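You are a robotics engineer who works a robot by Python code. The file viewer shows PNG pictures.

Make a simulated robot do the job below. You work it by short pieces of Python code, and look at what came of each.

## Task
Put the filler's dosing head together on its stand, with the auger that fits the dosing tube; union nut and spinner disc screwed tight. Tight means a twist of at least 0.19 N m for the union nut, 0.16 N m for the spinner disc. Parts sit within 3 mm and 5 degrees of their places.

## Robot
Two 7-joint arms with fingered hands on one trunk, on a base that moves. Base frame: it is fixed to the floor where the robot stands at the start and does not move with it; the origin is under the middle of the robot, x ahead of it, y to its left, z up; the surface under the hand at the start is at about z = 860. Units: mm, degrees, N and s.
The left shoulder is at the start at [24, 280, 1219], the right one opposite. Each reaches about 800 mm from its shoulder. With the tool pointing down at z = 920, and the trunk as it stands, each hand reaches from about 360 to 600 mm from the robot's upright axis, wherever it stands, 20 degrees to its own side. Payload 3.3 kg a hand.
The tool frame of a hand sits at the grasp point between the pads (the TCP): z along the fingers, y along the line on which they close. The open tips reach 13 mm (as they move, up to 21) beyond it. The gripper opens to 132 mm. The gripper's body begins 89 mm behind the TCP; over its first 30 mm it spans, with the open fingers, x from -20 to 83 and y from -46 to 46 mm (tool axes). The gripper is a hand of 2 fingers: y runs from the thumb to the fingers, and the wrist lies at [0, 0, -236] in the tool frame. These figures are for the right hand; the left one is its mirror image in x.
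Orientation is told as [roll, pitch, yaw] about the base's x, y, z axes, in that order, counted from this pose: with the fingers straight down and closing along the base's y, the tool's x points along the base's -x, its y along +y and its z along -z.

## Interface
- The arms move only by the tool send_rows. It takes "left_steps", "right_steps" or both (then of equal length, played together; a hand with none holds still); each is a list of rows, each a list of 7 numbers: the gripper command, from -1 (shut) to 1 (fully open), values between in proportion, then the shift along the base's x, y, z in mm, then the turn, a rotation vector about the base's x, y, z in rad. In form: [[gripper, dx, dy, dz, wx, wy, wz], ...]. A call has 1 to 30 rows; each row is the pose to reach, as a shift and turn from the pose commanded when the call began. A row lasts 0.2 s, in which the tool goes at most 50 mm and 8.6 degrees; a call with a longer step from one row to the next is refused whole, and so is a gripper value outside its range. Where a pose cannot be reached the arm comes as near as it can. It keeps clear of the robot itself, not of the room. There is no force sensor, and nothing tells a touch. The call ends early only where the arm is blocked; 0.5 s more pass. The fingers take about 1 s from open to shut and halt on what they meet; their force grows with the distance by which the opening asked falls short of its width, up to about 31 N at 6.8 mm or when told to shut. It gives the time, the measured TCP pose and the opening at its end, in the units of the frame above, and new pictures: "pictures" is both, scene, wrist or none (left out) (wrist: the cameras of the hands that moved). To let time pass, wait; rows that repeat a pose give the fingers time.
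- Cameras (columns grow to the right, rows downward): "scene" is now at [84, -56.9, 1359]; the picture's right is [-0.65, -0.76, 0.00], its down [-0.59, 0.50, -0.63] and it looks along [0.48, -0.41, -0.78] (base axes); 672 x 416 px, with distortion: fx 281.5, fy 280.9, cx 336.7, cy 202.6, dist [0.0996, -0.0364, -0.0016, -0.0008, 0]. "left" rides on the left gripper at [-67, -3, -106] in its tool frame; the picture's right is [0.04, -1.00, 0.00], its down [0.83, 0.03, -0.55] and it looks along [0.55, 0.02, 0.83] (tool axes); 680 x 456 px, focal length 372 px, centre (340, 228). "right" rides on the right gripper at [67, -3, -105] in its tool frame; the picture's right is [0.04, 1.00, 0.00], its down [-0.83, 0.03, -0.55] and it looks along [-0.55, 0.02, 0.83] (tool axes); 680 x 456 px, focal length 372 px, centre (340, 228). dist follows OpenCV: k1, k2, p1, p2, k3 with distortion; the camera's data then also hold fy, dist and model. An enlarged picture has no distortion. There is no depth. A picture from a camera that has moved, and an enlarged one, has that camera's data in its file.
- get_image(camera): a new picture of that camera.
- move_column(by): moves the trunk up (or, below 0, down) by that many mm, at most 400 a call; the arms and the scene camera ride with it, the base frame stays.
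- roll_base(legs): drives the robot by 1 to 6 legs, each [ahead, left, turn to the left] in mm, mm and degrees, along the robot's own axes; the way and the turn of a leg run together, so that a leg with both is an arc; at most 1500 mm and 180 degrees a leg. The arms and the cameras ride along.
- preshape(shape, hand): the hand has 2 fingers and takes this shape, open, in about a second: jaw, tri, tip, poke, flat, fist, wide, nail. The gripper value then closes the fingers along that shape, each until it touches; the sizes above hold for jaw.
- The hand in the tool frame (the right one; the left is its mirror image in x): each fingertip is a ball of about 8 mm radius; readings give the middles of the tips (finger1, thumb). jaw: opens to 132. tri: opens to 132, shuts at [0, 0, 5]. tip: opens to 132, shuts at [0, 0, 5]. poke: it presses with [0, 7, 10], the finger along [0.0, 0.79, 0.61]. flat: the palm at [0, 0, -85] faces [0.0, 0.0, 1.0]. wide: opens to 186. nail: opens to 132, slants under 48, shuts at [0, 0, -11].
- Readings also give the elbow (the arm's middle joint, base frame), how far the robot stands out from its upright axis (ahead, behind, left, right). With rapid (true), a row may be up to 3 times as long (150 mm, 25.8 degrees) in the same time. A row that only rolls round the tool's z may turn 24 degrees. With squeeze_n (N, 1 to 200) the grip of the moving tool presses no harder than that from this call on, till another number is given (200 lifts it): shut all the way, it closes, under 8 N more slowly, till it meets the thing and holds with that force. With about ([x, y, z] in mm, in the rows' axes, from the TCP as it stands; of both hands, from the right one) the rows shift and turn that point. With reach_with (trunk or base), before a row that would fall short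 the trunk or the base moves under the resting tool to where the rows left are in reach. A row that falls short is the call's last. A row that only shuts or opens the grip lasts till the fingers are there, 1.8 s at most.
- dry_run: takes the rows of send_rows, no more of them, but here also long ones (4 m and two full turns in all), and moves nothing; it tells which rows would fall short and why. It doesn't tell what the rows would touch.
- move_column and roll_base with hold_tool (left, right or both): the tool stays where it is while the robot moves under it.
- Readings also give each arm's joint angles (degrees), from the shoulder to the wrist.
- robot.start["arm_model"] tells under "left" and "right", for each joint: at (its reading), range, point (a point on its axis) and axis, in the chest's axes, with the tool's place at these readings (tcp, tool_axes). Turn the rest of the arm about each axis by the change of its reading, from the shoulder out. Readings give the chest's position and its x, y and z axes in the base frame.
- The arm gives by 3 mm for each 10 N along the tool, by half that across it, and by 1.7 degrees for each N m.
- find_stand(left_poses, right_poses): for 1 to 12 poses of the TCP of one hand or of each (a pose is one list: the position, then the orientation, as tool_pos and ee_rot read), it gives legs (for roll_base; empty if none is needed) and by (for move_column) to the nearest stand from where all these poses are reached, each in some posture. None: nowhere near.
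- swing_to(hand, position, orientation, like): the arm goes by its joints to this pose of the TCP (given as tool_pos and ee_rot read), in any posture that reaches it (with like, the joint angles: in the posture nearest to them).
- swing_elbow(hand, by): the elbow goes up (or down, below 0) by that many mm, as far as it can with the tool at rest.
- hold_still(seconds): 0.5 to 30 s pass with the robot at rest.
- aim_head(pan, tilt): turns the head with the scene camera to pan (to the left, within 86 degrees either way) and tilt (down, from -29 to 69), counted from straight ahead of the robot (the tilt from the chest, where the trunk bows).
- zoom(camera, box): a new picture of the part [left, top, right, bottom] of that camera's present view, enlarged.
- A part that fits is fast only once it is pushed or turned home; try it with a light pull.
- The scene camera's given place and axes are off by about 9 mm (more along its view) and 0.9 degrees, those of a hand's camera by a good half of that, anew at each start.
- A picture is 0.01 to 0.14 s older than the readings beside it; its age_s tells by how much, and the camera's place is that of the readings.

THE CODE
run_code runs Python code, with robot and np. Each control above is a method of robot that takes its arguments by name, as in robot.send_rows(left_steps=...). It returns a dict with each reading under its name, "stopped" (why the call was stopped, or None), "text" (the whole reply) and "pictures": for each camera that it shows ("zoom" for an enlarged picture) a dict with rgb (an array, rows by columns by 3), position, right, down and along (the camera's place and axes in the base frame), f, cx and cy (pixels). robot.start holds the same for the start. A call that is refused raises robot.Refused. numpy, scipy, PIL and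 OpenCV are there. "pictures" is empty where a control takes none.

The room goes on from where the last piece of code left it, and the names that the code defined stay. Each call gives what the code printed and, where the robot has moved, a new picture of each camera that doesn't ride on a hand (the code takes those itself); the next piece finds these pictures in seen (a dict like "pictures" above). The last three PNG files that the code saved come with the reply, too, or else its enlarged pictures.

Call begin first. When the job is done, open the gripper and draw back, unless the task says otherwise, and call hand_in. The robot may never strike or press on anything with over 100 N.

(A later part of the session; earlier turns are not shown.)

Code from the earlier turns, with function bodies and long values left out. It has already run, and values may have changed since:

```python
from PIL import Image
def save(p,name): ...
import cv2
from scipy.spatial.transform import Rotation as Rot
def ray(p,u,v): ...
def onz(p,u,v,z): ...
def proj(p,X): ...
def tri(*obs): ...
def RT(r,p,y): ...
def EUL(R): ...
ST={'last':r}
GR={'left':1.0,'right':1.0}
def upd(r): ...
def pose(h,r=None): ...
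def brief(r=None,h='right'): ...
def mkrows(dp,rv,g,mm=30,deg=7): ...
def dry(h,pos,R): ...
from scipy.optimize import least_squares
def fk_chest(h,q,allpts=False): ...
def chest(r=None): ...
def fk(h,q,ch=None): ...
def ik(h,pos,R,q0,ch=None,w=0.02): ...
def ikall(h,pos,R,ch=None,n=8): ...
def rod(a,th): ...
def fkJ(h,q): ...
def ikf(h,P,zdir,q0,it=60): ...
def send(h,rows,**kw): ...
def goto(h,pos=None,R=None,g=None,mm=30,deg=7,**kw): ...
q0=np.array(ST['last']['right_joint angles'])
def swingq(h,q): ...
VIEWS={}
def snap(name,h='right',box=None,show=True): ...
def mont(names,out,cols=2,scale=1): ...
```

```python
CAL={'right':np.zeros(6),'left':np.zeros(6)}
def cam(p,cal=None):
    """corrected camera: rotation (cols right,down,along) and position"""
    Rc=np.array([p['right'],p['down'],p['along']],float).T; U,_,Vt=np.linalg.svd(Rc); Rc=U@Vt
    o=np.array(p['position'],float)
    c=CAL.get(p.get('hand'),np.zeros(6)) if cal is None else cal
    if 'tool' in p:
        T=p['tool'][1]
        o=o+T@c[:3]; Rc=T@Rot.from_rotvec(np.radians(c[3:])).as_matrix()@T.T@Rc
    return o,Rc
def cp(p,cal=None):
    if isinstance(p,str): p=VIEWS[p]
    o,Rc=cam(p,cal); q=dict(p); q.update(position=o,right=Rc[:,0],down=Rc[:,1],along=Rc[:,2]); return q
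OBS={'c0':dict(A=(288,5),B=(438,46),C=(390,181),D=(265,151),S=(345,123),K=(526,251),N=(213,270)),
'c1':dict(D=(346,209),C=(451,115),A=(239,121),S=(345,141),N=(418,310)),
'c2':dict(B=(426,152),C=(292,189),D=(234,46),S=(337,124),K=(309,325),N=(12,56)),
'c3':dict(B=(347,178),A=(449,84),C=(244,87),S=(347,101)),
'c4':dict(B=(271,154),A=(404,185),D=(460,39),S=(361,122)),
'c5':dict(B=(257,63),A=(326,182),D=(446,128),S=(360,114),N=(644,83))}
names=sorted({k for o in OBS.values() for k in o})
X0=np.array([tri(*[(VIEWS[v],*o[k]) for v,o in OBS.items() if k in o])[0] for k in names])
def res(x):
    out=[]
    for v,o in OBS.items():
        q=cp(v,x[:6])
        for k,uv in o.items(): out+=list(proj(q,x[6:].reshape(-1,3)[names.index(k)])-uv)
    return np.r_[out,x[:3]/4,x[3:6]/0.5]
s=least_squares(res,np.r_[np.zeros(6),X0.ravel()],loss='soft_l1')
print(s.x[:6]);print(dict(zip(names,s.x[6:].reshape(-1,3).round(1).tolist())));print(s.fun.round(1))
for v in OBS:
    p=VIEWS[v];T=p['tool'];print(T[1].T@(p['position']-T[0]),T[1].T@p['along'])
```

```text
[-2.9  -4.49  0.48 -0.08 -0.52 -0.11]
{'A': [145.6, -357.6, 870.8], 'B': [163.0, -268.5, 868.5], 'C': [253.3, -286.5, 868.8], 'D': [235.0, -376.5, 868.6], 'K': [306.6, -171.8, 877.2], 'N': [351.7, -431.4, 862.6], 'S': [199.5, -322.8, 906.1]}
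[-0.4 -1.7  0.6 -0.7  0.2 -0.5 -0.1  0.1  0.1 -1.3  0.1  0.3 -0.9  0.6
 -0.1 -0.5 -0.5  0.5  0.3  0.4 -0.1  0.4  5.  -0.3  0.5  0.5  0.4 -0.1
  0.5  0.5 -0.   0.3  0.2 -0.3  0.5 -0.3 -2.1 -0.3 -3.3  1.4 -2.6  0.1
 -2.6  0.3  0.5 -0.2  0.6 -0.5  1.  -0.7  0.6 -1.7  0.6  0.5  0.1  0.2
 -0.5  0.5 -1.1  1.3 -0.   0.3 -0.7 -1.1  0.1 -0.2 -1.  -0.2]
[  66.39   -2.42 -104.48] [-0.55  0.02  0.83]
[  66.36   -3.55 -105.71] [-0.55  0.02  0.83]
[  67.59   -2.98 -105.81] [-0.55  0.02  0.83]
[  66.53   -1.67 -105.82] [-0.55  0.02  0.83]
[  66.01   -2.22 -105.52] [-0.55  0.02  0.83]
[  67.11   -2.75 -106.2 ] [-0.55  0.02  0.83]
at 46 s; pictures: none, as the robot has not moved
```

```python
for i in range(3):
    upd(robot.hold_still(seconds=0.5)); brief(); p=snap('t',show=False); print(p['position'],np.round(p['along'],4).tolist())
goto('right',(199,-322,1000),RT(0,0,180)); brief()
for i in range(4):
    p=snap('t',show=False); print(p['position'],np.round(p['along'],4).tolist(),p['age_s']); upd(robot.hold_still(seconds=0.5)); brief(); 
p=snap('zs',box=[280,40,440,190])
```

```text
right t 46.8 pos [195.8, -318.5, 1010.8] rot [-0.4, -0.1, -130.5] w 131.9 q [104.9, 46.5, -126.4, 119.1, -62.7, -2.9, -160.8] stopped None
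[ 237.3 -267.8 1117.3] [-0.3463, -0.433, -0.8322]
right t 47.3 pos [195.8, -318.4, 1010.8] rot [-0.4, -0.1, -130.5] w 131.9 q [104.9, 46.5, -126.4, 119.1, -62.7, -2.9, -160.8] stopped None
[ 237.3 -267.7 1117.2] [-0.3465, -0.4329, -0.8322]
right t 47.8 pos [195.8, -318.4, 1010.8] rot [-0.4, -0.1, -130.5] w 131.9 q [104.9, 46.5, -126.4, 119.1, -62.7, -2.9, -160.8] stopped None
[ 237.3 -267.8 1117.2] [-0.3465, -0.4329, -0.8322]
right t 49.7 pos [199.4, -322.2, 999.2] rot [0.2, 0.2, -179.7] w 131.9 q [101.4, 47.0, -124.4, 117.5, -63.4, -5.2, -113.1] stopped None
[ 264.7 -317.5 1105.4] [-0.5478, -0.029, -0.8361] 0.036
right t 50.2 pos [199.7, -321.1, 1000.1] rot [0.2, 0.1, -179.8] w 131.9 q [101.5, 47.0, -124.3, 117.4, -63.5, -5.0, -113.2] stopped None
[ 265.2 -317.7 1105.9] [-0.5488, -0.0279, -0.8355] 0.048
right t 50.7 pos [199.7, -321.1, 1000.1] rot [0.2, 0.2, -179.8] w 131.9 q [101.5, 47.0, -124.3, 117.4, -63.5, -5.0, -113.2] stopped None
[ 265.2 -317.6 1105.9] [-0.5486, -0.0283, -0.8357] 0.026
right t 51.2 pos [199.7, -321.1, 1000.1] rot [0.2, 0.2, -179.8] w 131.9 q [101.5, 47.0, -124.3, 117.4, -63.5, -5.0, -113.2] stopped None
[ 265.2 -317.6 1105.9] [-0.5486, -0.0284, -0.8356] 0.038
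right t 51.7 pos [199.7, -321.1, 1000.1] rot [0.2, 0.2, -179.8] w 131.9 q [101.5, 47.0, -124.3, 117.4, -63.5, -5.0, -113.2] stopped None
at 52 s; pictures: scene, zs.png
```

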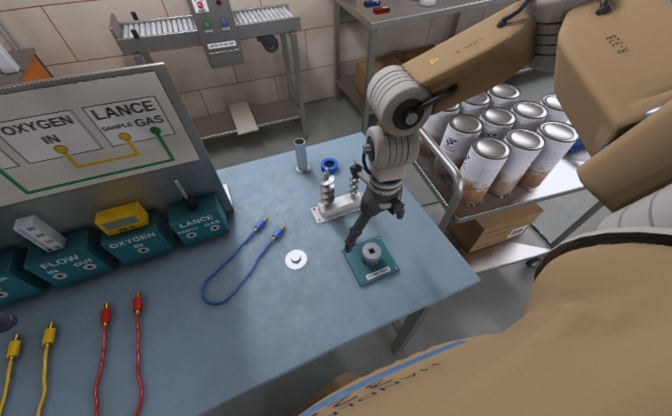

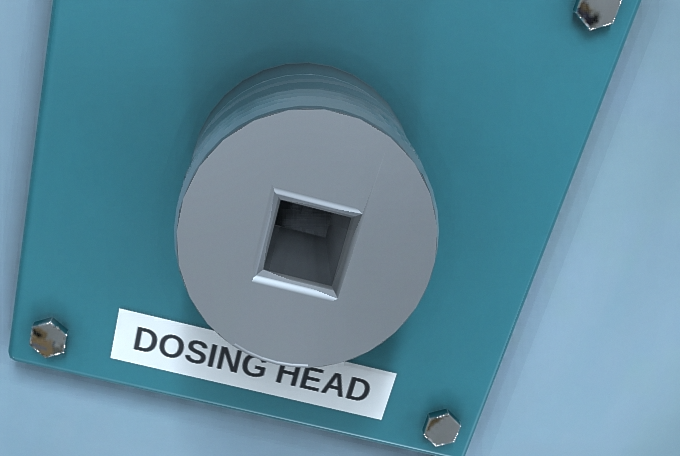

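```python
def settle(t=0.5): return upd(robot.hold_still(seconds=t))
def fine(h,pos,R,tol=0.5,n=3,**kw):
    goto(h,pos,R,**kw); settle()
    for i in range(n):
        p,RR=pose(h)
        if np.linalg.norm(p-np.array(pos))<tol and np.degrees(Rot.from_matrix(R@RR.T).magnitude())<0.3: break
        goto(h,pos,R); settle()
def zat(name,X,half,h='right',show=True):
    """zoom on world point X; half = half height of box in px"""
    p=snap('_',h,show=False); u,v=proj(cp(p),X); W,H=(672,416) if h=='scene' else (680,456)
    hw=half*W/H; u=np.clip(u,hw,W-hw); v=np.clip(v,half,H-half)
    return snap(name,h,box=[u-hw,v-half,u+hw,v+half],show=show)
CAL['right']=s.x[:6].copy()
SC=np.array([199.5,-322.8,906.])
poses=[(180,(199,-322,1000)),(120,(199,-322,975)),(60,(180,-350,960)),(0,(170,-322,950)),(-60,(199,-322,1010)),(0,(199,-322,1060)),(90,(199,-322,950)),(200,(225,-315,950))]
for i,(y,P) in enumerate(poses):
    p0,R0_=pose('right'); y0=EUL(R0_)[2]; y0=y0+360 if y0<-100 else y0
    if abs(y-y0)>150: goto('right',None,RT(0,0,(y+y0)/2),deg=8)
    goto('right',P,RT(0,0,y),deg=8); settle(1.0); brief()
    snap('d%d'%i,show=False); zat('e%d'%i,SC-[0,0,20],100 if P[2]>990 else 125,show=False)
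mont(['e0','e1','e2','e3'],'m1.png'); mont(['e4','e5','e6','e7'],'m2.png')
```

```text
right t 53.1 pos [198.9, -322.1, 1000.3] rot [0.2, 0.2, -179.8] w 131.9 q [101.4, 47.2, -124.4, 117.4, -63.4, -5.1, -113.4] stopped None
right t 56.8 pos [198.2, -321.9, 974.6] rot [-0.3, -0.3, 120.0] w 131.9 q [94.1, 48.0, -120.2, 114.3, -63.5, -8.5, -56.4] stopped None
right t 59.8 pos [180.1, -349.8, 960.4] rot [0.0, -0.1, 59.7] w 131.9 q [89.7, 54.8, -117.5, 115.3, -64.4, -11.9, -1.8] stopped None
right t 62.8 pos [170.0, -321.3, 949.8] rot [0.2, 0.3, 0.0] w 131.9 q [83.9, 51.3, -112.5, 117.0, -66.8, -15.4, 63.3] stopped None
right t 65.9 pos [199.4, -322.6, 1009.8] rot [-0.1, 0.1, -59.6] w 131.9 q [95.4, 50.1, -112.9, 117.1, -71.6, -5.4, 125.3] stopped None
right t 69.0 pos [197.8, -321.5, 1058.4] rot [0.1, -0.1, -0.4] w 131.9 q [108.2, 50.0, -117.5, 122.0, -72.4, 2.5, 70.2] stopped None
right t 73.0 pos [199.5, -323.0, 952.3] rot [-0.1, 0.0, 90.0] w 131.9 q [92.4, 45.8, -124.2, 111.1, -58.7, -9.8, -27.9] stopped None
right t 77.2 pos [225.1, -314.0, 949.8] rot [-0.2, 0.0, -159.7] w 131.9 q [93.6, 41.5, -124.7, 105.0, -57.8, -5.4, -139.0] stopped None
at 77 s; pictures: scene, m1.png, m2.png
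```

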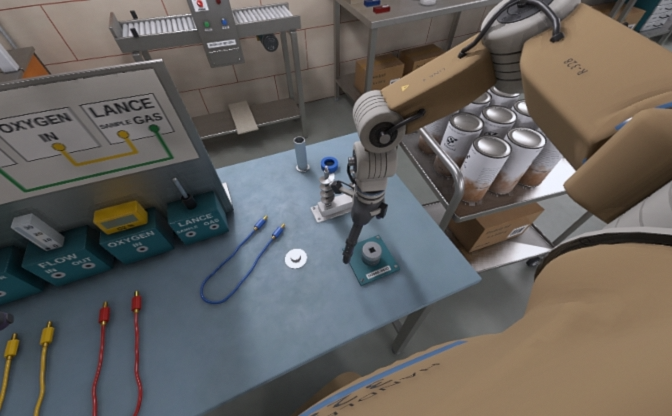

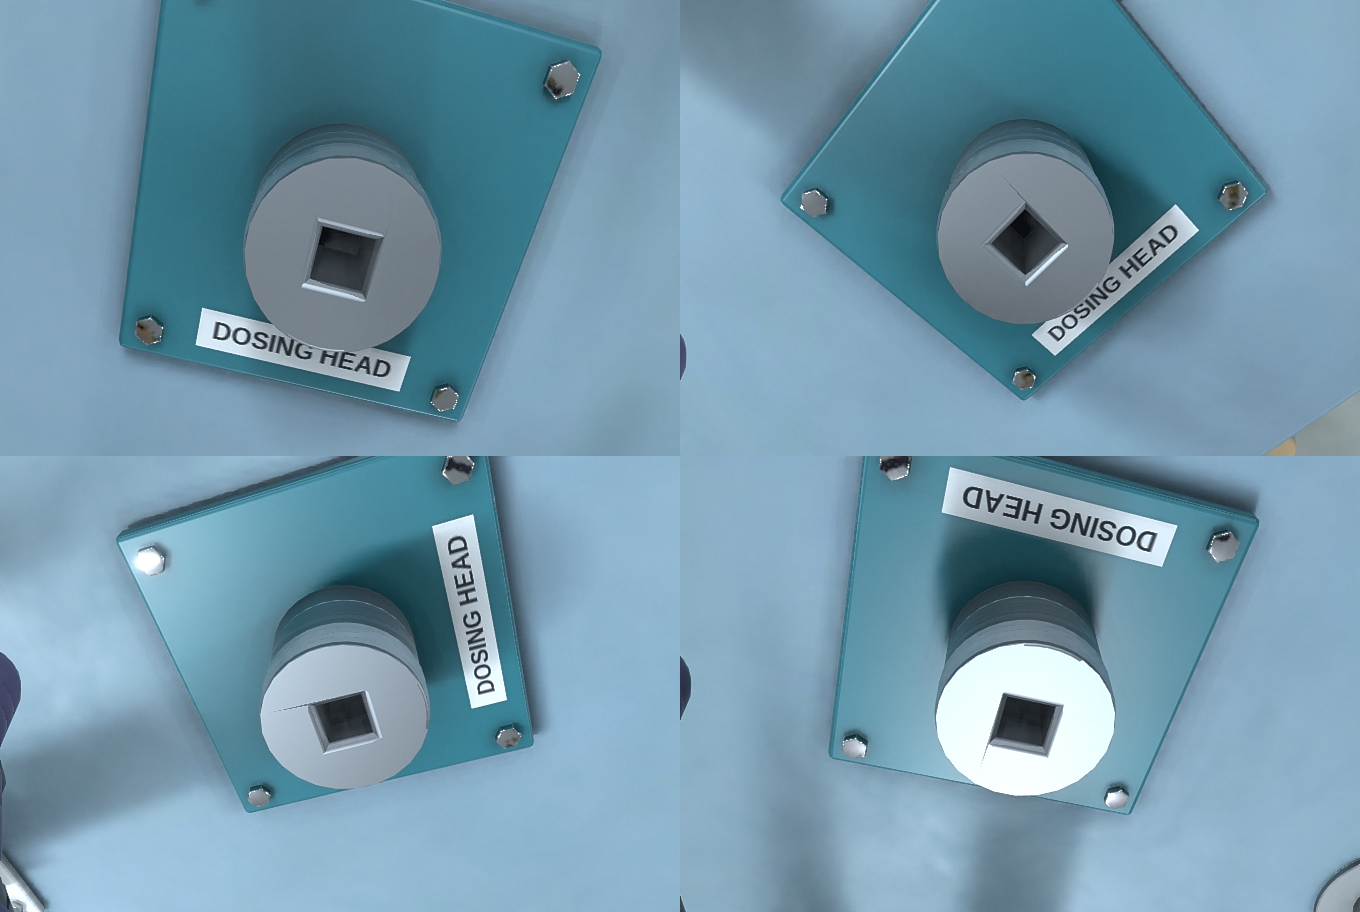

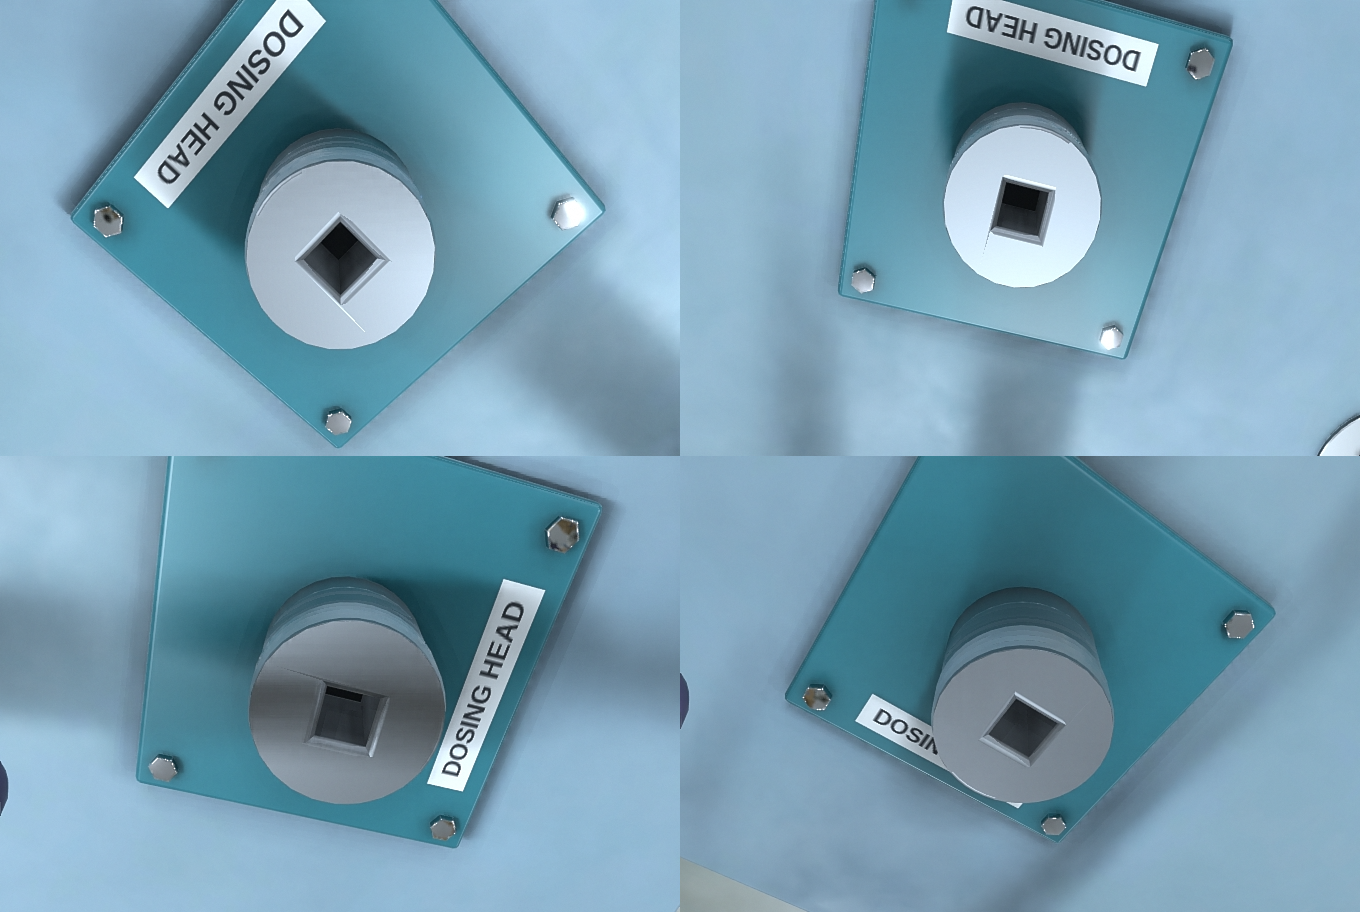

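```python
OBS={'e0':dict(B=(149,330),A=(444,398),D=(562,79),L1=(202,308),L2=(196,344),L3=(402,391),L4=(411,356),b=(302,286),a=(365,301),d=(385,235),c=(319,218)),
'e1':dict(C=(135,203),A=(553,196),B=(344,380),L2=(374,355),L1=(352,335),L4=(497,205),L3=(518,231),c=(304,242),d=(346,201),a=(388,245),b=(346,286)),
'e2':dict(D=(150,104),A=(458,12),B=(509,280),C=(259,340),L4=(432,70),L3=(473,58),L2=(506,244),L1=(471,252),d=(310,248),a=(368,234),b=(381,280),c=(325,296)),
'e3':dict(A=(215,9),B=(544,90),C=(436,342),D=(175,291),L3=(269,11),L4=(262,56),L1=(483,110),L2=(497,69),a=(322,239),b=(383,250),c=(369,301),d=(310,288)),
'e4':dict(A=(107,221),C=(568,213),D=(338,423),L3=(134,177),L4=(167,208),L1=(326,21),a=(296,259),b=(342,214),c=(389,259),d=(342,305)),
'e5':dict(B=(521,63),C=(431,336),D=(183,280),L4=(267,34),L1=(466,86),L2=(479,44),a=(322,177),b=(375,190),c=(363,245),d=(311,232)),
'e6':dict(C=(163,312),B=(443,373),A=(563,79),L4=(504,123),L3=(545,134),L2=(461,335),L1=(427,327),d=(322,222),a=(389,240),b=(376,301),c=(308,284)),
'e7':dict(B=(137,241),A=(373,370),D=(559,169),L1=(192,238),L2=(175,264),b=(300,275),c=(336,236),d=(385,267),a=(350,310))}
names=sorted({k for o in OBS.values() for k in o})
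X0=np.array([tri(*[(cp(v),*o[k]) for v,o in OBS.items() if k in o])[0] for k in names])
nv=len(OBS)
def res(x):
    out=[];dv=x[6:6+6*nv].reshape(-1,6);X=x[6+6*nv:].reshape(-1,3)
    for i,(v,o) in enumerate(OBS.items()):
        q=cp(v,x[:6]+dv[i])
        idx=[names.index(k) for k in o]
        out+=list(((proj(q,X[idx])-np.array(list(o.values())))/0.8).ravel())
    return np.r_[out,x[:3]/4,x[3:6]/0.5,(dv/np.array([.3,.3,.3,.08,.08,.08])).ravel()]
s=least_squares(res,np.r_[CAL['right'],np.zeros(6*nv),X0.ravel()],loss='soft_l1')
print(s.x[:6]);PTS=dict(zip(names,s.x[6+6*nv:].reshape(-1,3)));print({k:v.round(1).tolist() for k,v in PTS.items()});print(s.x[6:6+6*nv].reshape(-1,6)); print(np.std(s.fun[:-6*nv-6]),np.abs(s.fun[:-6*nv-6]).max())
print(np.sqrt(np.diag(np.linalg.inv(s.jac.T@s.jac)))[:6])
CAL['right']=s.x[:6].copy()
SC=np.mean([PTS[k] for k in 'abcd'],0);print(SC,np.mean([PTS[k] for k in 'ABCD'],0))
for k1,k2 in ['ad','bc','AD','BC']: d=PTS[k2]-PTS[k1];print(k1,k2,np.degrees(np.arctan2(d[1],d[0])),np.linalg.norm(d))
for k1,k2 in ['ab','dc','AB','DC']: d=PTS[k2]-PTS[k1];print(k1,k2,np.degrees(np.arctan2(d[1],d[0]))-90,np.linalg.norm(d))
for uv in [(244,250),(441,252)]: print(np.linalg.norm(onz(cp('e0'),*uv,SC[2])-SC))
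```

```text
[-2.53 -5.95  0.02 -0.37 -0.3   0.07]
{'A': [144.0, -358.9, 867.9], 'B': [162.5, -268.0, 867.1], 'C': [253.2, -287.1, 867.2], 'D': [234.6, -377.9, 867.1], 'L1': [169.7, -284.1, 865.6], 'L2': [158.0, -281.5, 865.2], 'L3': [144.9, -344.8, 865.7], 'L4': [156.6, -347.1, 865.8], 'a': [189.3, -329.0, 907.7], 'b': [192.4, -313.6, 907.8], 'c': [208.4, -316.8, 907.6], 'd': [205.0, -332.3, 907.3]}
[[ 0.02  0.27 -0.08 -0.03 -0.09  0.  ]
 [-0.01  0.05  0.03 -0.01  0.02 -0.03]
 [-0.49  0.01 -0.01 -0.03 -0.04  0.01]
 [-0.09 -0.14  0.69  0.05 -0.02  0.05]
 [ 0.32 -0.21  0.04  0.02  0.16  0.01]
 [ 0.08 -0.11 -0.06  0.04 -0.02  0.09]
 [-0.15  0.03 -0.23 -0.03 -0.02 -0.09]
 [ 0.21  0.09 -0.02 -0.01  0.06 -0.03]]
1.26494245980301 9.356508577946059
[0.66 0.62 3.99 0.08 0.14 0.4 ]
[ 198.77 -322.93  907.59] [ 198.58 -322.98  867.31]
a d -12.140504045787912 16.04531596583127
b c -11.498099862309534 16.242540345192428
A D -11.862580907916069 92.53666823517362
B C -11.916390090781144 92.69289125840618
a b -11.55936127570186 15.711474321692728
d c -12.283917444143086 15.894728390284406
A B -11.520906937256711 92.76689480822479
D C -11.619018708894686 92.67587332318926
23.80083040551956
22.729946407940485
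at 77 s; pictures: none, as the robot has not moved
```

```python
goto('right',(215,-320,1000),RT(0,0,100),deg=8);goto('right',(230,-320,1000),RT(0,0,-12),deg=8)
goto('right',(215,-325,950),RT(0,-30,-12));settle(1);brief();snap('d8',show=False);zat('e8',SC-[0,0,20],125,show=False)
goto('right',(290,-360,980),RT(0,-30,-12));settle(1);brief();snap('a0',show=False)
zat('a0z',(395,-345,945),130)
mont(['e8','a0'],'m1.png')
```

```text
right t 85.8 pos [213.8, -324.8, 949.9] rot [0.0, -29.8, -11.7] w 131.9 q [79.3, 50.6, -119.7, 129.1, -58.4, -58.3, 82.0] stopped None
right t 87.8 pos [291.4, -360.1, 982.2] rot [-0.3, -30.0, -11.7] w 131.9 q [85.6, 56.1, -115.0, 117.0, -51.7, -42.9, 63.4] stopped None
at 88 s; pictures: scene, a0z.png, m1.png
```

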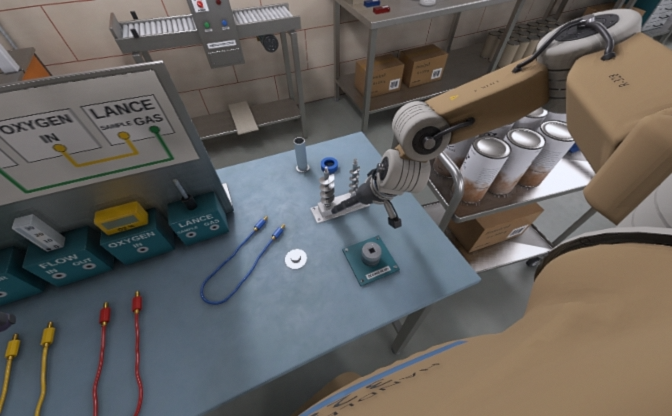

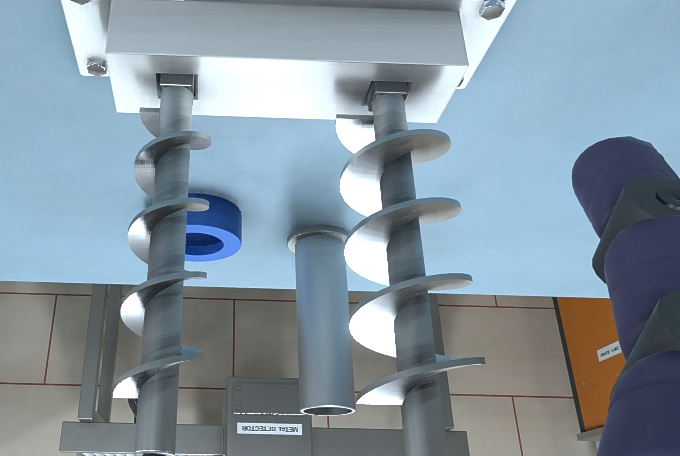

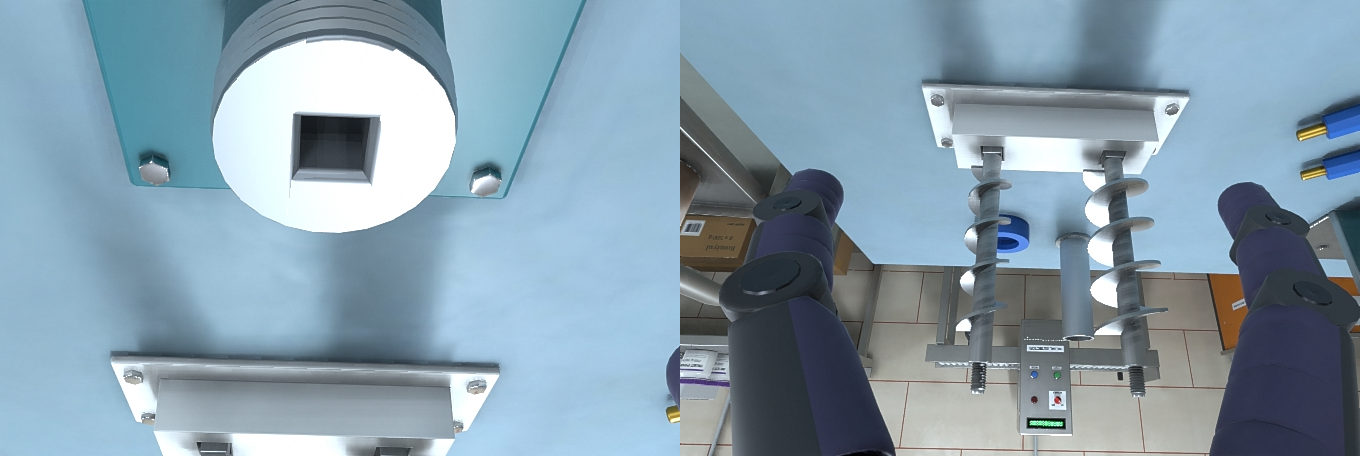

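```python
OBS['e8']=dict(D=(153,170),C=(486,181),a=(293,113),b=(381,117),c=(372,183),d=(291,181))
nv=len(OBS);X0=np.array([PTS[k] for k in names])
s=least_squares(res,np.r_[CAL['right'],np.zeros(6*nv),X0.ravel()],loss='soft_l1')
print(s.x[:6]);PTS=dict(zip(names,s.x[6+6*nv:].reshape(-1,3)));print(s.x[6:6+6*nv].reshape(-1,6)[-1]);print(np.sqrt(np.diag(np.linalg.inv(s.jac.T@s.jac)))[:6])
CAL['right']=s.x[:6].copy();SC=np.mean([PTS[k] for k in 'abcd'],0);print(SC,PTS['L1'])
goto('right',(290,-360,1090),RT(0,-30,-12));goto('right',(370,-370,1090),RT(0,-15,-12));settle(1);brief();snap('a1',show=False)
zat('a1z',(395,-360,960),90,show=False);zat('a1t',(570,-385,920),90,show=False)
mont(['a1','a1z','a1t'],'m1.png')
```

```text
[-2.59 -5.19 -1.7  -0.35 -0.32  0.51]
[ 0.08  0.5   0.32 -0.03 -0.01  0.01]
[0.65 0.61 1.15 0.08 0.14 0.37]
[ 198.69 -323.06  909.96] [ 169.93 -284.11  868.09]
right t 91.2 pos [367.5, -371.0, 1087.5] rot [0.1, -14.9, -12.1] w 131.9 q [103.4, 44.0, -108.9, 86.9, -72.1, -2.2, 55.0] stopped None
at 91 s; pictures: scene, m1.png
```

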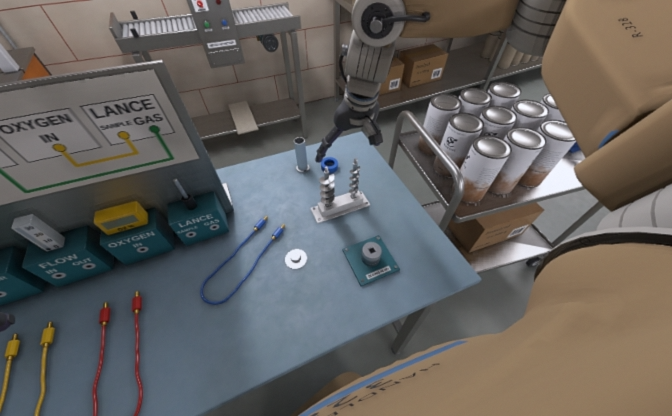

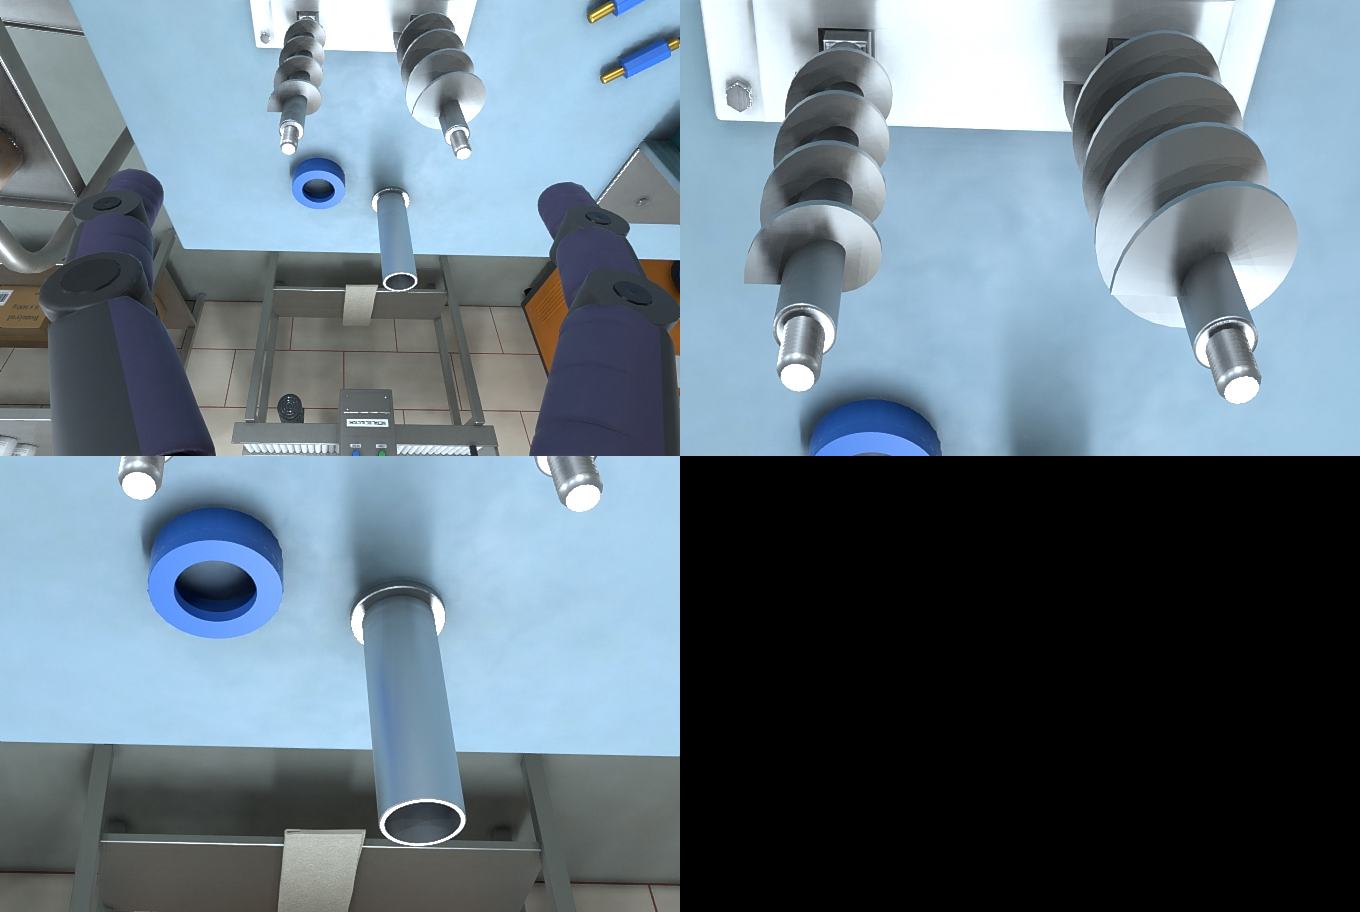

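```python
def T(*o): return tri(*[(cp(v),u,w) for v,u,w in o])
def width(v,X,u1,v1,u2,v2):
    q=cp(v);o,d1=ray(q,u1,v1);_,d2=ray(q,u2,v2);return np.linalg.norm(np.array(X)-o)*np.linalg.norm(d1-d2)
AS=T(('a0',298,392),('a1z',117,377));AB=T(('a0',458,395),('a1z',561,390));TT=T(('a0z',328,410),('a1t',422,366));print(AS,AB,TT)
print('small base',T(('a0z',177,86),('a1z',166,45)))
print('tube OD,ID',width('a1t',TT[0],379,367,466,365),width('a1t',TT[0],385,367,460,365))
TB=np.r_[TT[0][:2],863];print('flange',width('a1t',TB,351,165,445,160),onz(cp('a1t'),398,163,864))
for z in (875,880,885): N=onz(cp('a1t'),216,133,z);print('nut',N,width('a1t',N,148,130,284,132),width('a1t',N,174,133,257,134))
print(T(('a1t',216,133),('a0z',203,243)))
for n,X,uv in [('small',AS[0],(83,200,207,200)),('big',AB[0],(415,240,618,240))]:
    Xm=np.r_[X[:2],975];print(n,width('a1z',Xm,*uv))
print('small a0z',width('a0z',np.r_[AS[0][:2],940],127,232,208,225),'big',width('a0z',np.r_[AB[0][:2],940],345,240,465,240))
print('shaft',width('a1z',AS[0]-[0,0,14],94,328,155,330),'thread',width('a1z',AS[0]-[0,0,3],97,362,143,364))
def zon(v,xy,u,w):
    o,d=ray(cp(v),u,w);t=(np.array(xy[:2])-o[:2])@d[:2]/(d[:2]@d[:2]);return o+t*d
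for uv in [(312,154),(299,322),(299,365),(298,392)]: print(zon('a0',AS[0],*uv))
```

```text
(array([ 376.23, -402.89, 1037.65]), [0.1, 0.1]) (array([ 393.31, -324.59, 1037.65]), [0.1, 0.1]) (array([ 592.12, -358.29,  975.89]), [0.4, 0.4])
small base (array([ 371.03, -401.17,  895.93]), [0.1, 0.1])
tube OD,ID 33.13216736502998 28.574158908430096
flange 43.287680496287926 [ 592.97 -358.03  864.  ]
nut [ 549.59 -434.43  875.  ] 58.75523852045302 35.92199698892727
nut [ 545.09 -433.21  880.  ] 57.77924341361052 35.32528945829578
nut [ 540.59 -432.    885.  ] 56.80324830676802 34.72858192766428
(array([ 542.95, -430.21,  882.71]), [2.4, 2.4])
small 27.432747127449563
big 44.16850153937628
small a0z 28.108619720500645 big 40.37373259577209
shaft 11.42309288019616 thread 8.259715972961624
[ 376.22 -402.92  892.5 ]
[ 375.78 -404.4  1003.4 ]
[ 376.18 -403.07 1025.05]
[ 376.27 -402.77 1037.64]
at 91 s; pictures: none, as the robot has not moved
```

```python
def grip(h,g,n=1,**kw):
    GR[h]=g; return send(h,[[g,0,0,0,0,0,0]]*n,**kw)
def gw(w): return w/132*2-1
goto('right',(300,-330,1130),RT(0,0,-45))
grip('right',gw(14));settle();brief();print(ST['last']['right_fingertips'])
snap('f0',show=False)
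zat('f1',pose('right')[0]+[0,0,30],50,h='scene',show=False)
grip('right',gw(57));settle();brief();print(ST['last']['right_fingertips'])
snap('f2',show=False)
zat('f3',pose('right')[0]+[0,0,30],50,h='scene',show=False)
mont(['f0','f2'],'m1.png');mont(['f1','f3'],'m2.png')
```

```text
right t 95.9 pos [302.0, -329.2, 1131.1] rot [0.1, 0.1, -44.9] w 12.7 q [118.5, 36.7, -122.5, 91.8, -74.5, 21.8, 96.6] stopped None
[[-0.5, 14.7, 6.3], [-0.5, -15.3, 4.6]]
right t 97.2 pos [302.0, -329.2, 1131.1] rot [0.1, 0.1, -44.9] w 57.1 q [118.5, 36.7, -122.5, 91.8, -74.5, 21.8, 96.6] stopped None
[[-0.4, 36.2, 6.0], [0.0, -36.8, 5.0]]
at 97 s; pictures: scene, m1.png, m2.png
```

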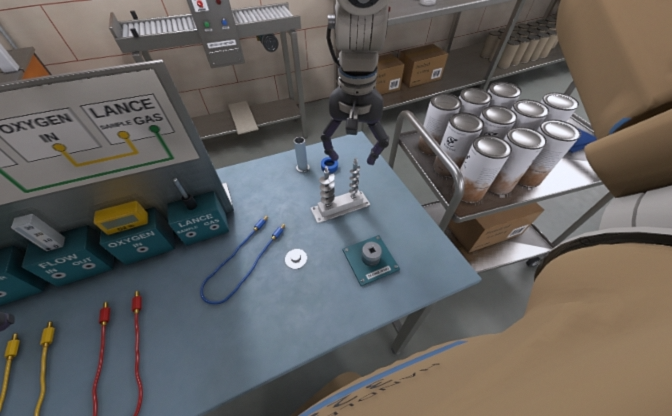

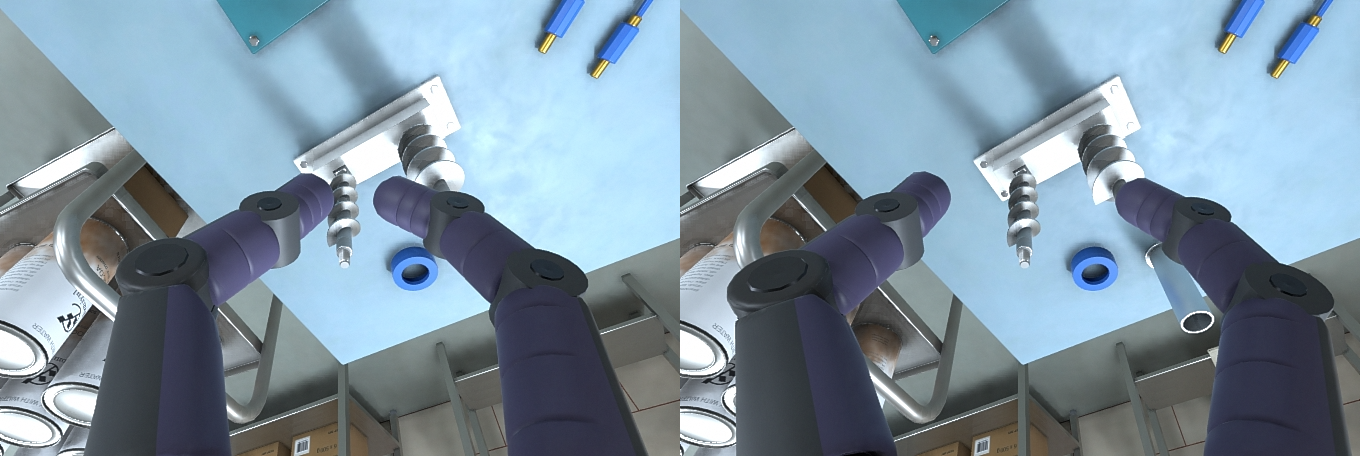

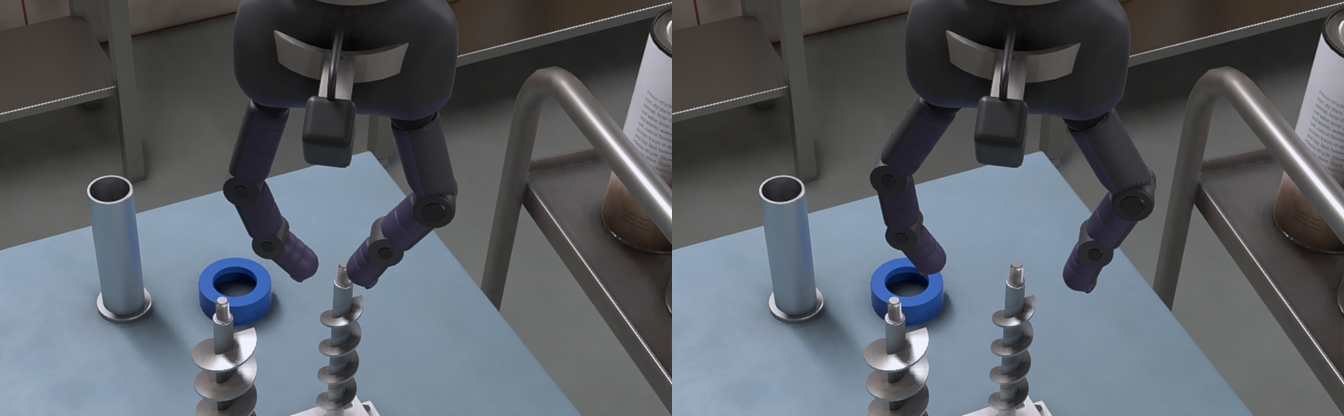

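```python
AT=AS[0].copy()
goto('right',(376,-403,1085),RT(0,0,60),deg=8);settle(1);brief();zat('g0',AT-[0,0,35],75,show=False)
goto('right',(376,-403,1070),RT(0,0,-12),deg=8);settle(1);brief();zat('g1',AT-[0,0,35],90,show=False)
def ov(name,pts=(),lines=(),col=(255,0,0)):
    im=np.ascontiguousarray(VIEWS[name]['rgb']).astype(np.uint8).copy();q=cp(name)
    for X in pts:
        u,v=proj(q,X);cv2.drawMarker(im,(int(round(u)),int(round(v))),col,cv2.MARKER_CROSS,9,1)
    for L in lines:
        cv2.polylines(im,[np.round(proj(q,L)*16).astype(np.int32)],False,col,1,cv2.LINE_AA,4)
    return im
def circ(c,r,ax=(0,0,1),n=48):
    ax=np.array(ax,float);ax/=np.linalg.norm(ax);e1=np.cross(ax,[0,1,0]);e1/=np.linalg.norm(e1);e2=np.cross(ax,e1);t=np.linspace(0,2*np.pi,n+1)
    return np.array(c)+r*(np.cos(t)[:,None]*e1+np.sin(t)[:,None]*e2)
mont([ov(v,[AT],[circ(AT-[0,0,13],6),np.array([AT,AT-[0,0,147]])]) for v in ['g0','g1']],'m1.png')
```

```text
right t 102.3 pos [373.0, -404.0, 1084.2] rot [-0.1, 0.0, 59.9] w 57.0 q [107.8, 27.8, -135.1, 55.9, -66.8, 32.7, -31.0] stopped None
right t 105.7 pos [378.1, -401.5, 1071.7] rot [-0.1, -0.1, -12.2] w 57.0 q [99.7, 26.5, -120.6, 43.4, -77.5, 24.7, 29.6] stopped None
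at 106 s; pictures: scene, m1.png
```

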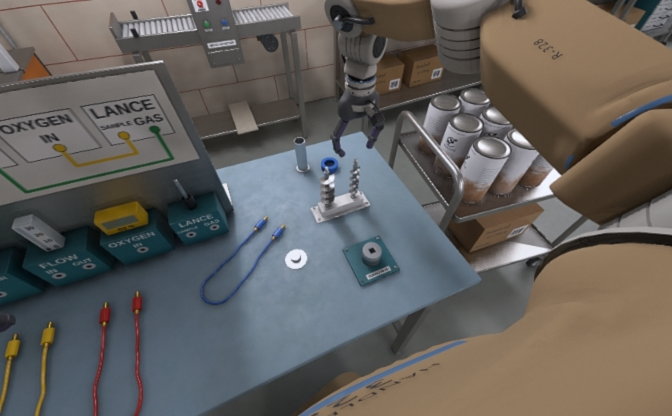

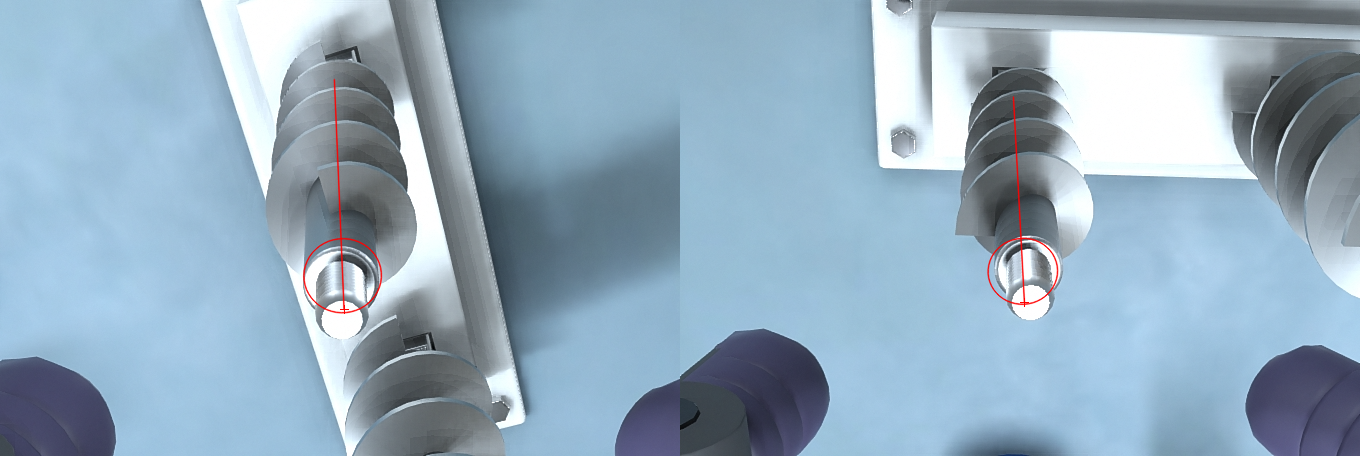

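```python
print(T(('g0',342,320),('g1',351,302)),T(('g0',342,320),('g1',351,302),('a0',298,392),('a1z',117,377)))
AT=T(('g0',342,320),('g1',351,302),('a0',298,392),('a1z',117,377))[0]
print(ST['last']['chest position'])
grip('right',gw(34))
fine('right',(AT[0],AT[1],1060),RT(0,0,-12));brief()
fine('right',(AT[0],AT[1],1021.5),RT(0,0,-12),mm=15);brief();print(ST['last']['right_fingertips'])
zat('g2',AT-[0,0,22],60,show=False);zat('g3',AT-[0,0,40],36,h='scene',show=False)
tp,tR=pose('right')
tips=[tp+tR@np.array(t) for t in ST['last']['right_fingertips']]
mont([ov('g2',[AT,AT-[0,0,21]]+tips,[circ(AT-[0,0,13],6)]+[circ(t,8.5,ax=t-cp('g2')['position']) for t in tips])],'m1.png',cols=1);save(VIEWS['g3'],'m2.png')
```

```text
(array([ 376.93, -401.61, 1037.31]), [0.4, 0.4]) (array([ 376.48, -402.32, 1037.85]), [0.9, 0.6, 0.5, 0.8])
[-118.1, -0.3, 1368.9]
right t 111.5 pos [376.6, -402.5, 1058.5] rot [0.3, 0.0, -11.8] w 35.1 q [98.2, 27.5, -119.6, 44.5, -76.2, 23.4, 30.0] stopped None
right t 116.3 pos [376.4, -400.6, 1023.8] rot [0.0, 0.0, -11.9] w 35.3 q [95.9, 27.0, -124.9, 46.4, -68.7, 25.4, 34.7] stopped None
[[-0.3, 25.5, 4.5], [0.3, -26.6, 5.1]]
at 116 s; pictures: scene, m1.png, m2.png
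```

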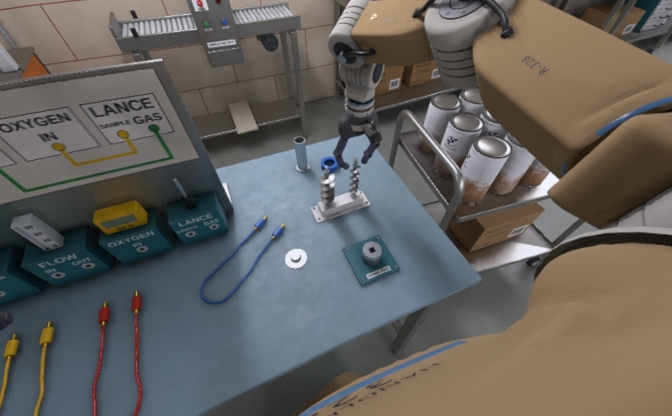

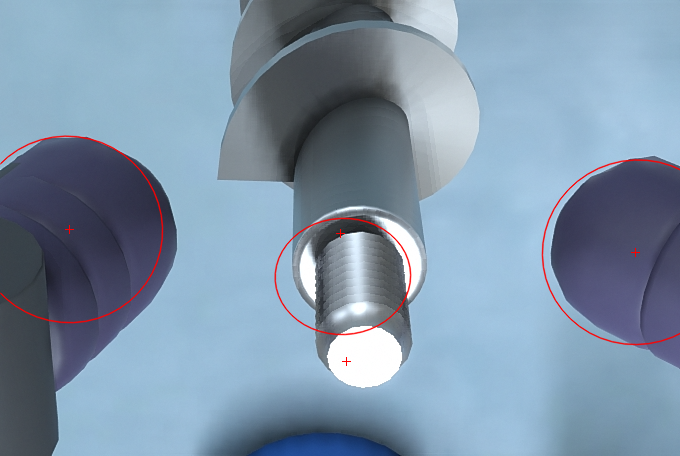

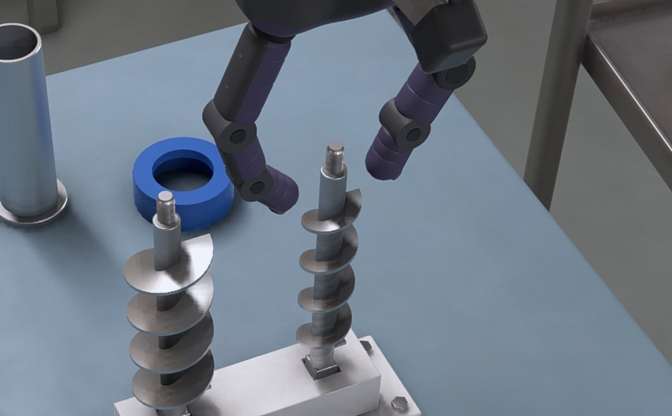

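```python
CAL['right']=np.array([-2.56,-5.9,-1.5,-0.37,-0.31,0.1])
def rel(h,dp=(0,0,0),rv=(0,0,0),g=None,mm=30,deg=7,wait=0.5,**kw):
    if g is not None: GR[h]=g
    r=send(h,mkrows(np.array(dp,float),np.radians(np.array(rv,float)),GR[h],mm,deg),**kw)
    if r['stopped'] or 'short' in r['text']: print('!!',r['text'][-400:])
    if wait: settle(wait)
    return r
for d in [(0,0,0),(0,-1,0),(0,0,-1),(0,0,-1),(1,0,0),(-1,0,0),(0,0,2),(0,0,-2)]:
    p0=pose('right')[0]; r=rel('right',d); p1=np.array(r['right_tool_pos']); p2=pose('right')[0]; settle(1.0); p3=pose('right')[0]
    print(d,p1-p0,p2-p0,p3-p0,p3,ST['last']['chest position'])
```

```text
(0, 0, 0) [-0.1 -0.1  0.1] [-0.1  0.   0.1] [-0.1  0.   0. ] [ 376.3 -400.6 1023.8] [-119.4, 0.2, 1367.0]
(0, -1, 0) [-0.3 -1.3 -1.8] [-0.2 -1.3 -1.8] [-0.2 -1.3 -1.8] [ 376.1 -401.9 1022. ] [-119.4, 0.2, 1367.0]
(0, 0, -1) [ 1.1  0.  -1.1] [ 1.   0.  -1.2] [ 1.   0.  -1.2] [ 377.1 -401.9 1020.8] [-119.4, 0.2, 1367.0]
(0, 0, -1) [-0.7 -0.1  0.7] [-0.8 -0.1  0.6] [-0.8 -0.1  0.7] [ 376.3 -402.  1021.5] [-119.4, 0.2, 1367.0]
(1, 0, 0) [ 1.  -0.3 -1. ] [ 1.  -0.2 -1. ] [ 1.  -0.2 -1. ] [ 377.3 -402.2 1020.5] [-119.4, 0.2, 1367.0]
(-1, 0, 0) [-0.3  0.1  0.3] [-0.1  0.9  1.7] [-0.1  0.8  1.7] [ 377.2 -401.4 1022.2] [-119.4, 0.2, 1367.0]
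(0, 0, 2) [-1.2  0.4  2. ] [-1.3  0.4  2. ] [-1.3  0.4  2. ] [ 375.9 -401.  1024.2] [-119.4, 0.2, 1367.0]
(0, 0, -2) [ 0.8 -0.2 -1.4] [ 0.7 -0.2 -1.5] [ 0.7 -0.2 -1.5] [ 376.6 -401.2 1022.7] [-119.4, 0.2, 1367.0]
at 132 s; pictures: scene
```

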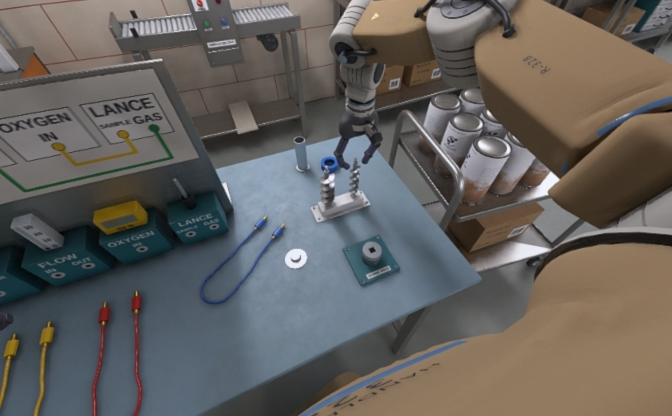

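```python
def intool(name,u,v,z):
    p=cp(name);tp,tR=p['tool'];o,d=ray(p,u,v)
    # use nominal mount so that reading noise drops out
    return o,d
MNT={}
def tcam(name):
    """camera of a view expressed in the tool frame (free of reading noise)"""
    p=VIEWS[name];h=p['hand'];Rc=np.array([p['right'],p['down'],p['along']],float).T
    tp,tR=p['tool'];c=CAL[h]
    Rt=Rot.from_rotvec(np.radians(c[3:])).as_matrix()@tR.T@Rc;o=tR.T@(np.array(p['position'])-tp)+c[:3]
    q=dict(p);q.update(position=o,right=Rt[:,0],down=Rt[:,1],along=Rt[:,2]);return q
zat('g2',AT-[0,0,22],60,show=False)
q=tcam('g2');print(q['position'],q['along'])
tp,tR=pose('right')
tips=[tp+tR@np.array(t) for t in ST['last']['right_fingertips']]
mont([ov('g2',[AT,AT-[0,0,21]]+tips,[circ(AT-[0,0,13],6)]+[circ(t,8.5,ax=t-cp('g2')['position']) for t in tips])],'m1.png',cols=1)
```

```text
[  64.89   -9.79 -108.3 ] [-0.56  0.03  0.83]
at 132 s; pictures: m1.png
```

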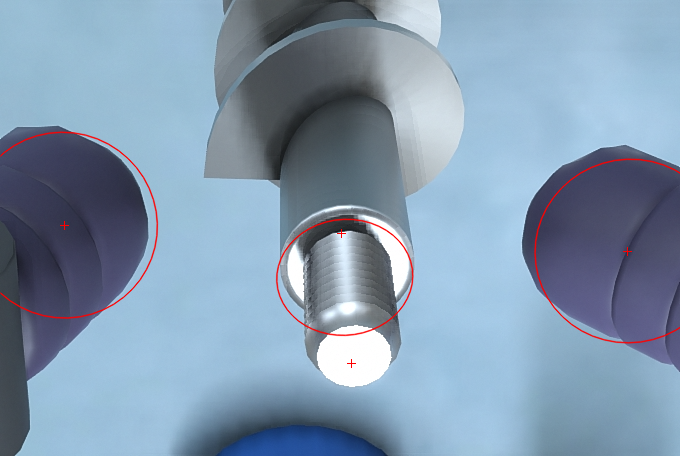

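```python
acc=np.zeros(3);LOG=[]
for i,d in enumerate([(0,0,0),(0,0,2),(0,0,2),(0,0,-2),(0,0,-2),(0,1,0),(0,-1,0),(1,0,0),(-1,0,0)]):
    rel('right',d);acc+=d;p=snap('t%d'%i,box=[250,170,430,290],show=False)
    g=cv2.cvtColor(p['rgb'].astype(np.uint8),cv2.COLOR_RGB2GRAY)
    if i==0: tpl=g[300:400,300:420]
    m=cv2.matchTemplate(g,tpl,cv2.TM_CCOEFF_NORMED);_,_,_,loc=cv2.minMaxLoc(m)
    X=onz(cp(p),loc[0]+55,loc[1]+55,AT[2])
    tp,tR=pose('right')
    print(d,'cam-cmd',p['position']-acc,'tool-cmd',tp-acc,'seen',X,loc,'camintool',tR.T@(p['position']-tp))
```

```text
(0, 0, 0) cam-cmd [ 309.8 -391.1 1129.5] tool-cmd [ 376.6 -401.2 1022.7] seen [ 387.03 -408.16 1037.85] (300, 300) camintool [  67.45   -3.89 -106.8 ]
(0, 0, 2) cam-cmd [ 310.1 -391.8 1129.2] tool-cmd [ 375.6 -402.1 1021.8] seen [ 388.25 -409.23 1037.85] (298, 293) camintool [  66.22   -3.43 -107.4 ]
(0, 0, 2) cam-cmd [ 311.1 -392.4 1128.5] tool-cmd [ 377.1 -402.8 1023.3] seen [ 389.34 -409.82 1037.85] (306, 286) camintool [  66.69   -3.83 -105.21]
(0, 0, -2) cam-cmd [ 311.4 -390.3 1128.9] tool-cmd [ 377.6 -400.9 1022.4] seen [ 388.85 -407.69 1037.85] (303, 294) camintool [  66.93   -3.68 -106.51]
(0, 0, -2) cam-cmd [ 311.  -391.2 1128.7] tool-cmd [ 378.  -400.7 1022.4] seen [ 386.75 -408.34 1037.85] (305, 296) camintool [  67.49   -4.81 -106.31]
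(0, 1, 0) cam-cmd [ 310.9 -391.4 1129. ] tool-cmd [ 377.7 -401.6 1022.5] seen [ 387.44 -408.15 1037.85] (300, 301) camintool [  67.43   -4.2  -106.51]
(0, -1, 0) cam-cmd [ 311.4 -391.3 1129.1] tool-cmd [ 376.7 -403.2 1021.1] seen [ 387.91 -408.24 1037.85] (308, 298) camintool [  66.33   -2.21 -108.  ]
(1, 0, 0) cam-cmd [ 310.3 -392.4 1128.5] tool-cmd [ 376.8 -402.4 1022. ] seen [ 387.19 -409.72 1037.85] (306, 297) camintool [  67.1    -4.21 -106.51]
(-1, 0, 0) cam-cmd [ 311.  -392.5 1128.5] tool-cmd [ 376.8 -403.3 1021.3] seen [ 387.31 -409.53 1037.85] (308, 300) camintool [  66.58   -3.39 -107.21]
at 141 s; pictures: scene, 229_zoom.png, 232_zoom.png, 235_zoom.png
```

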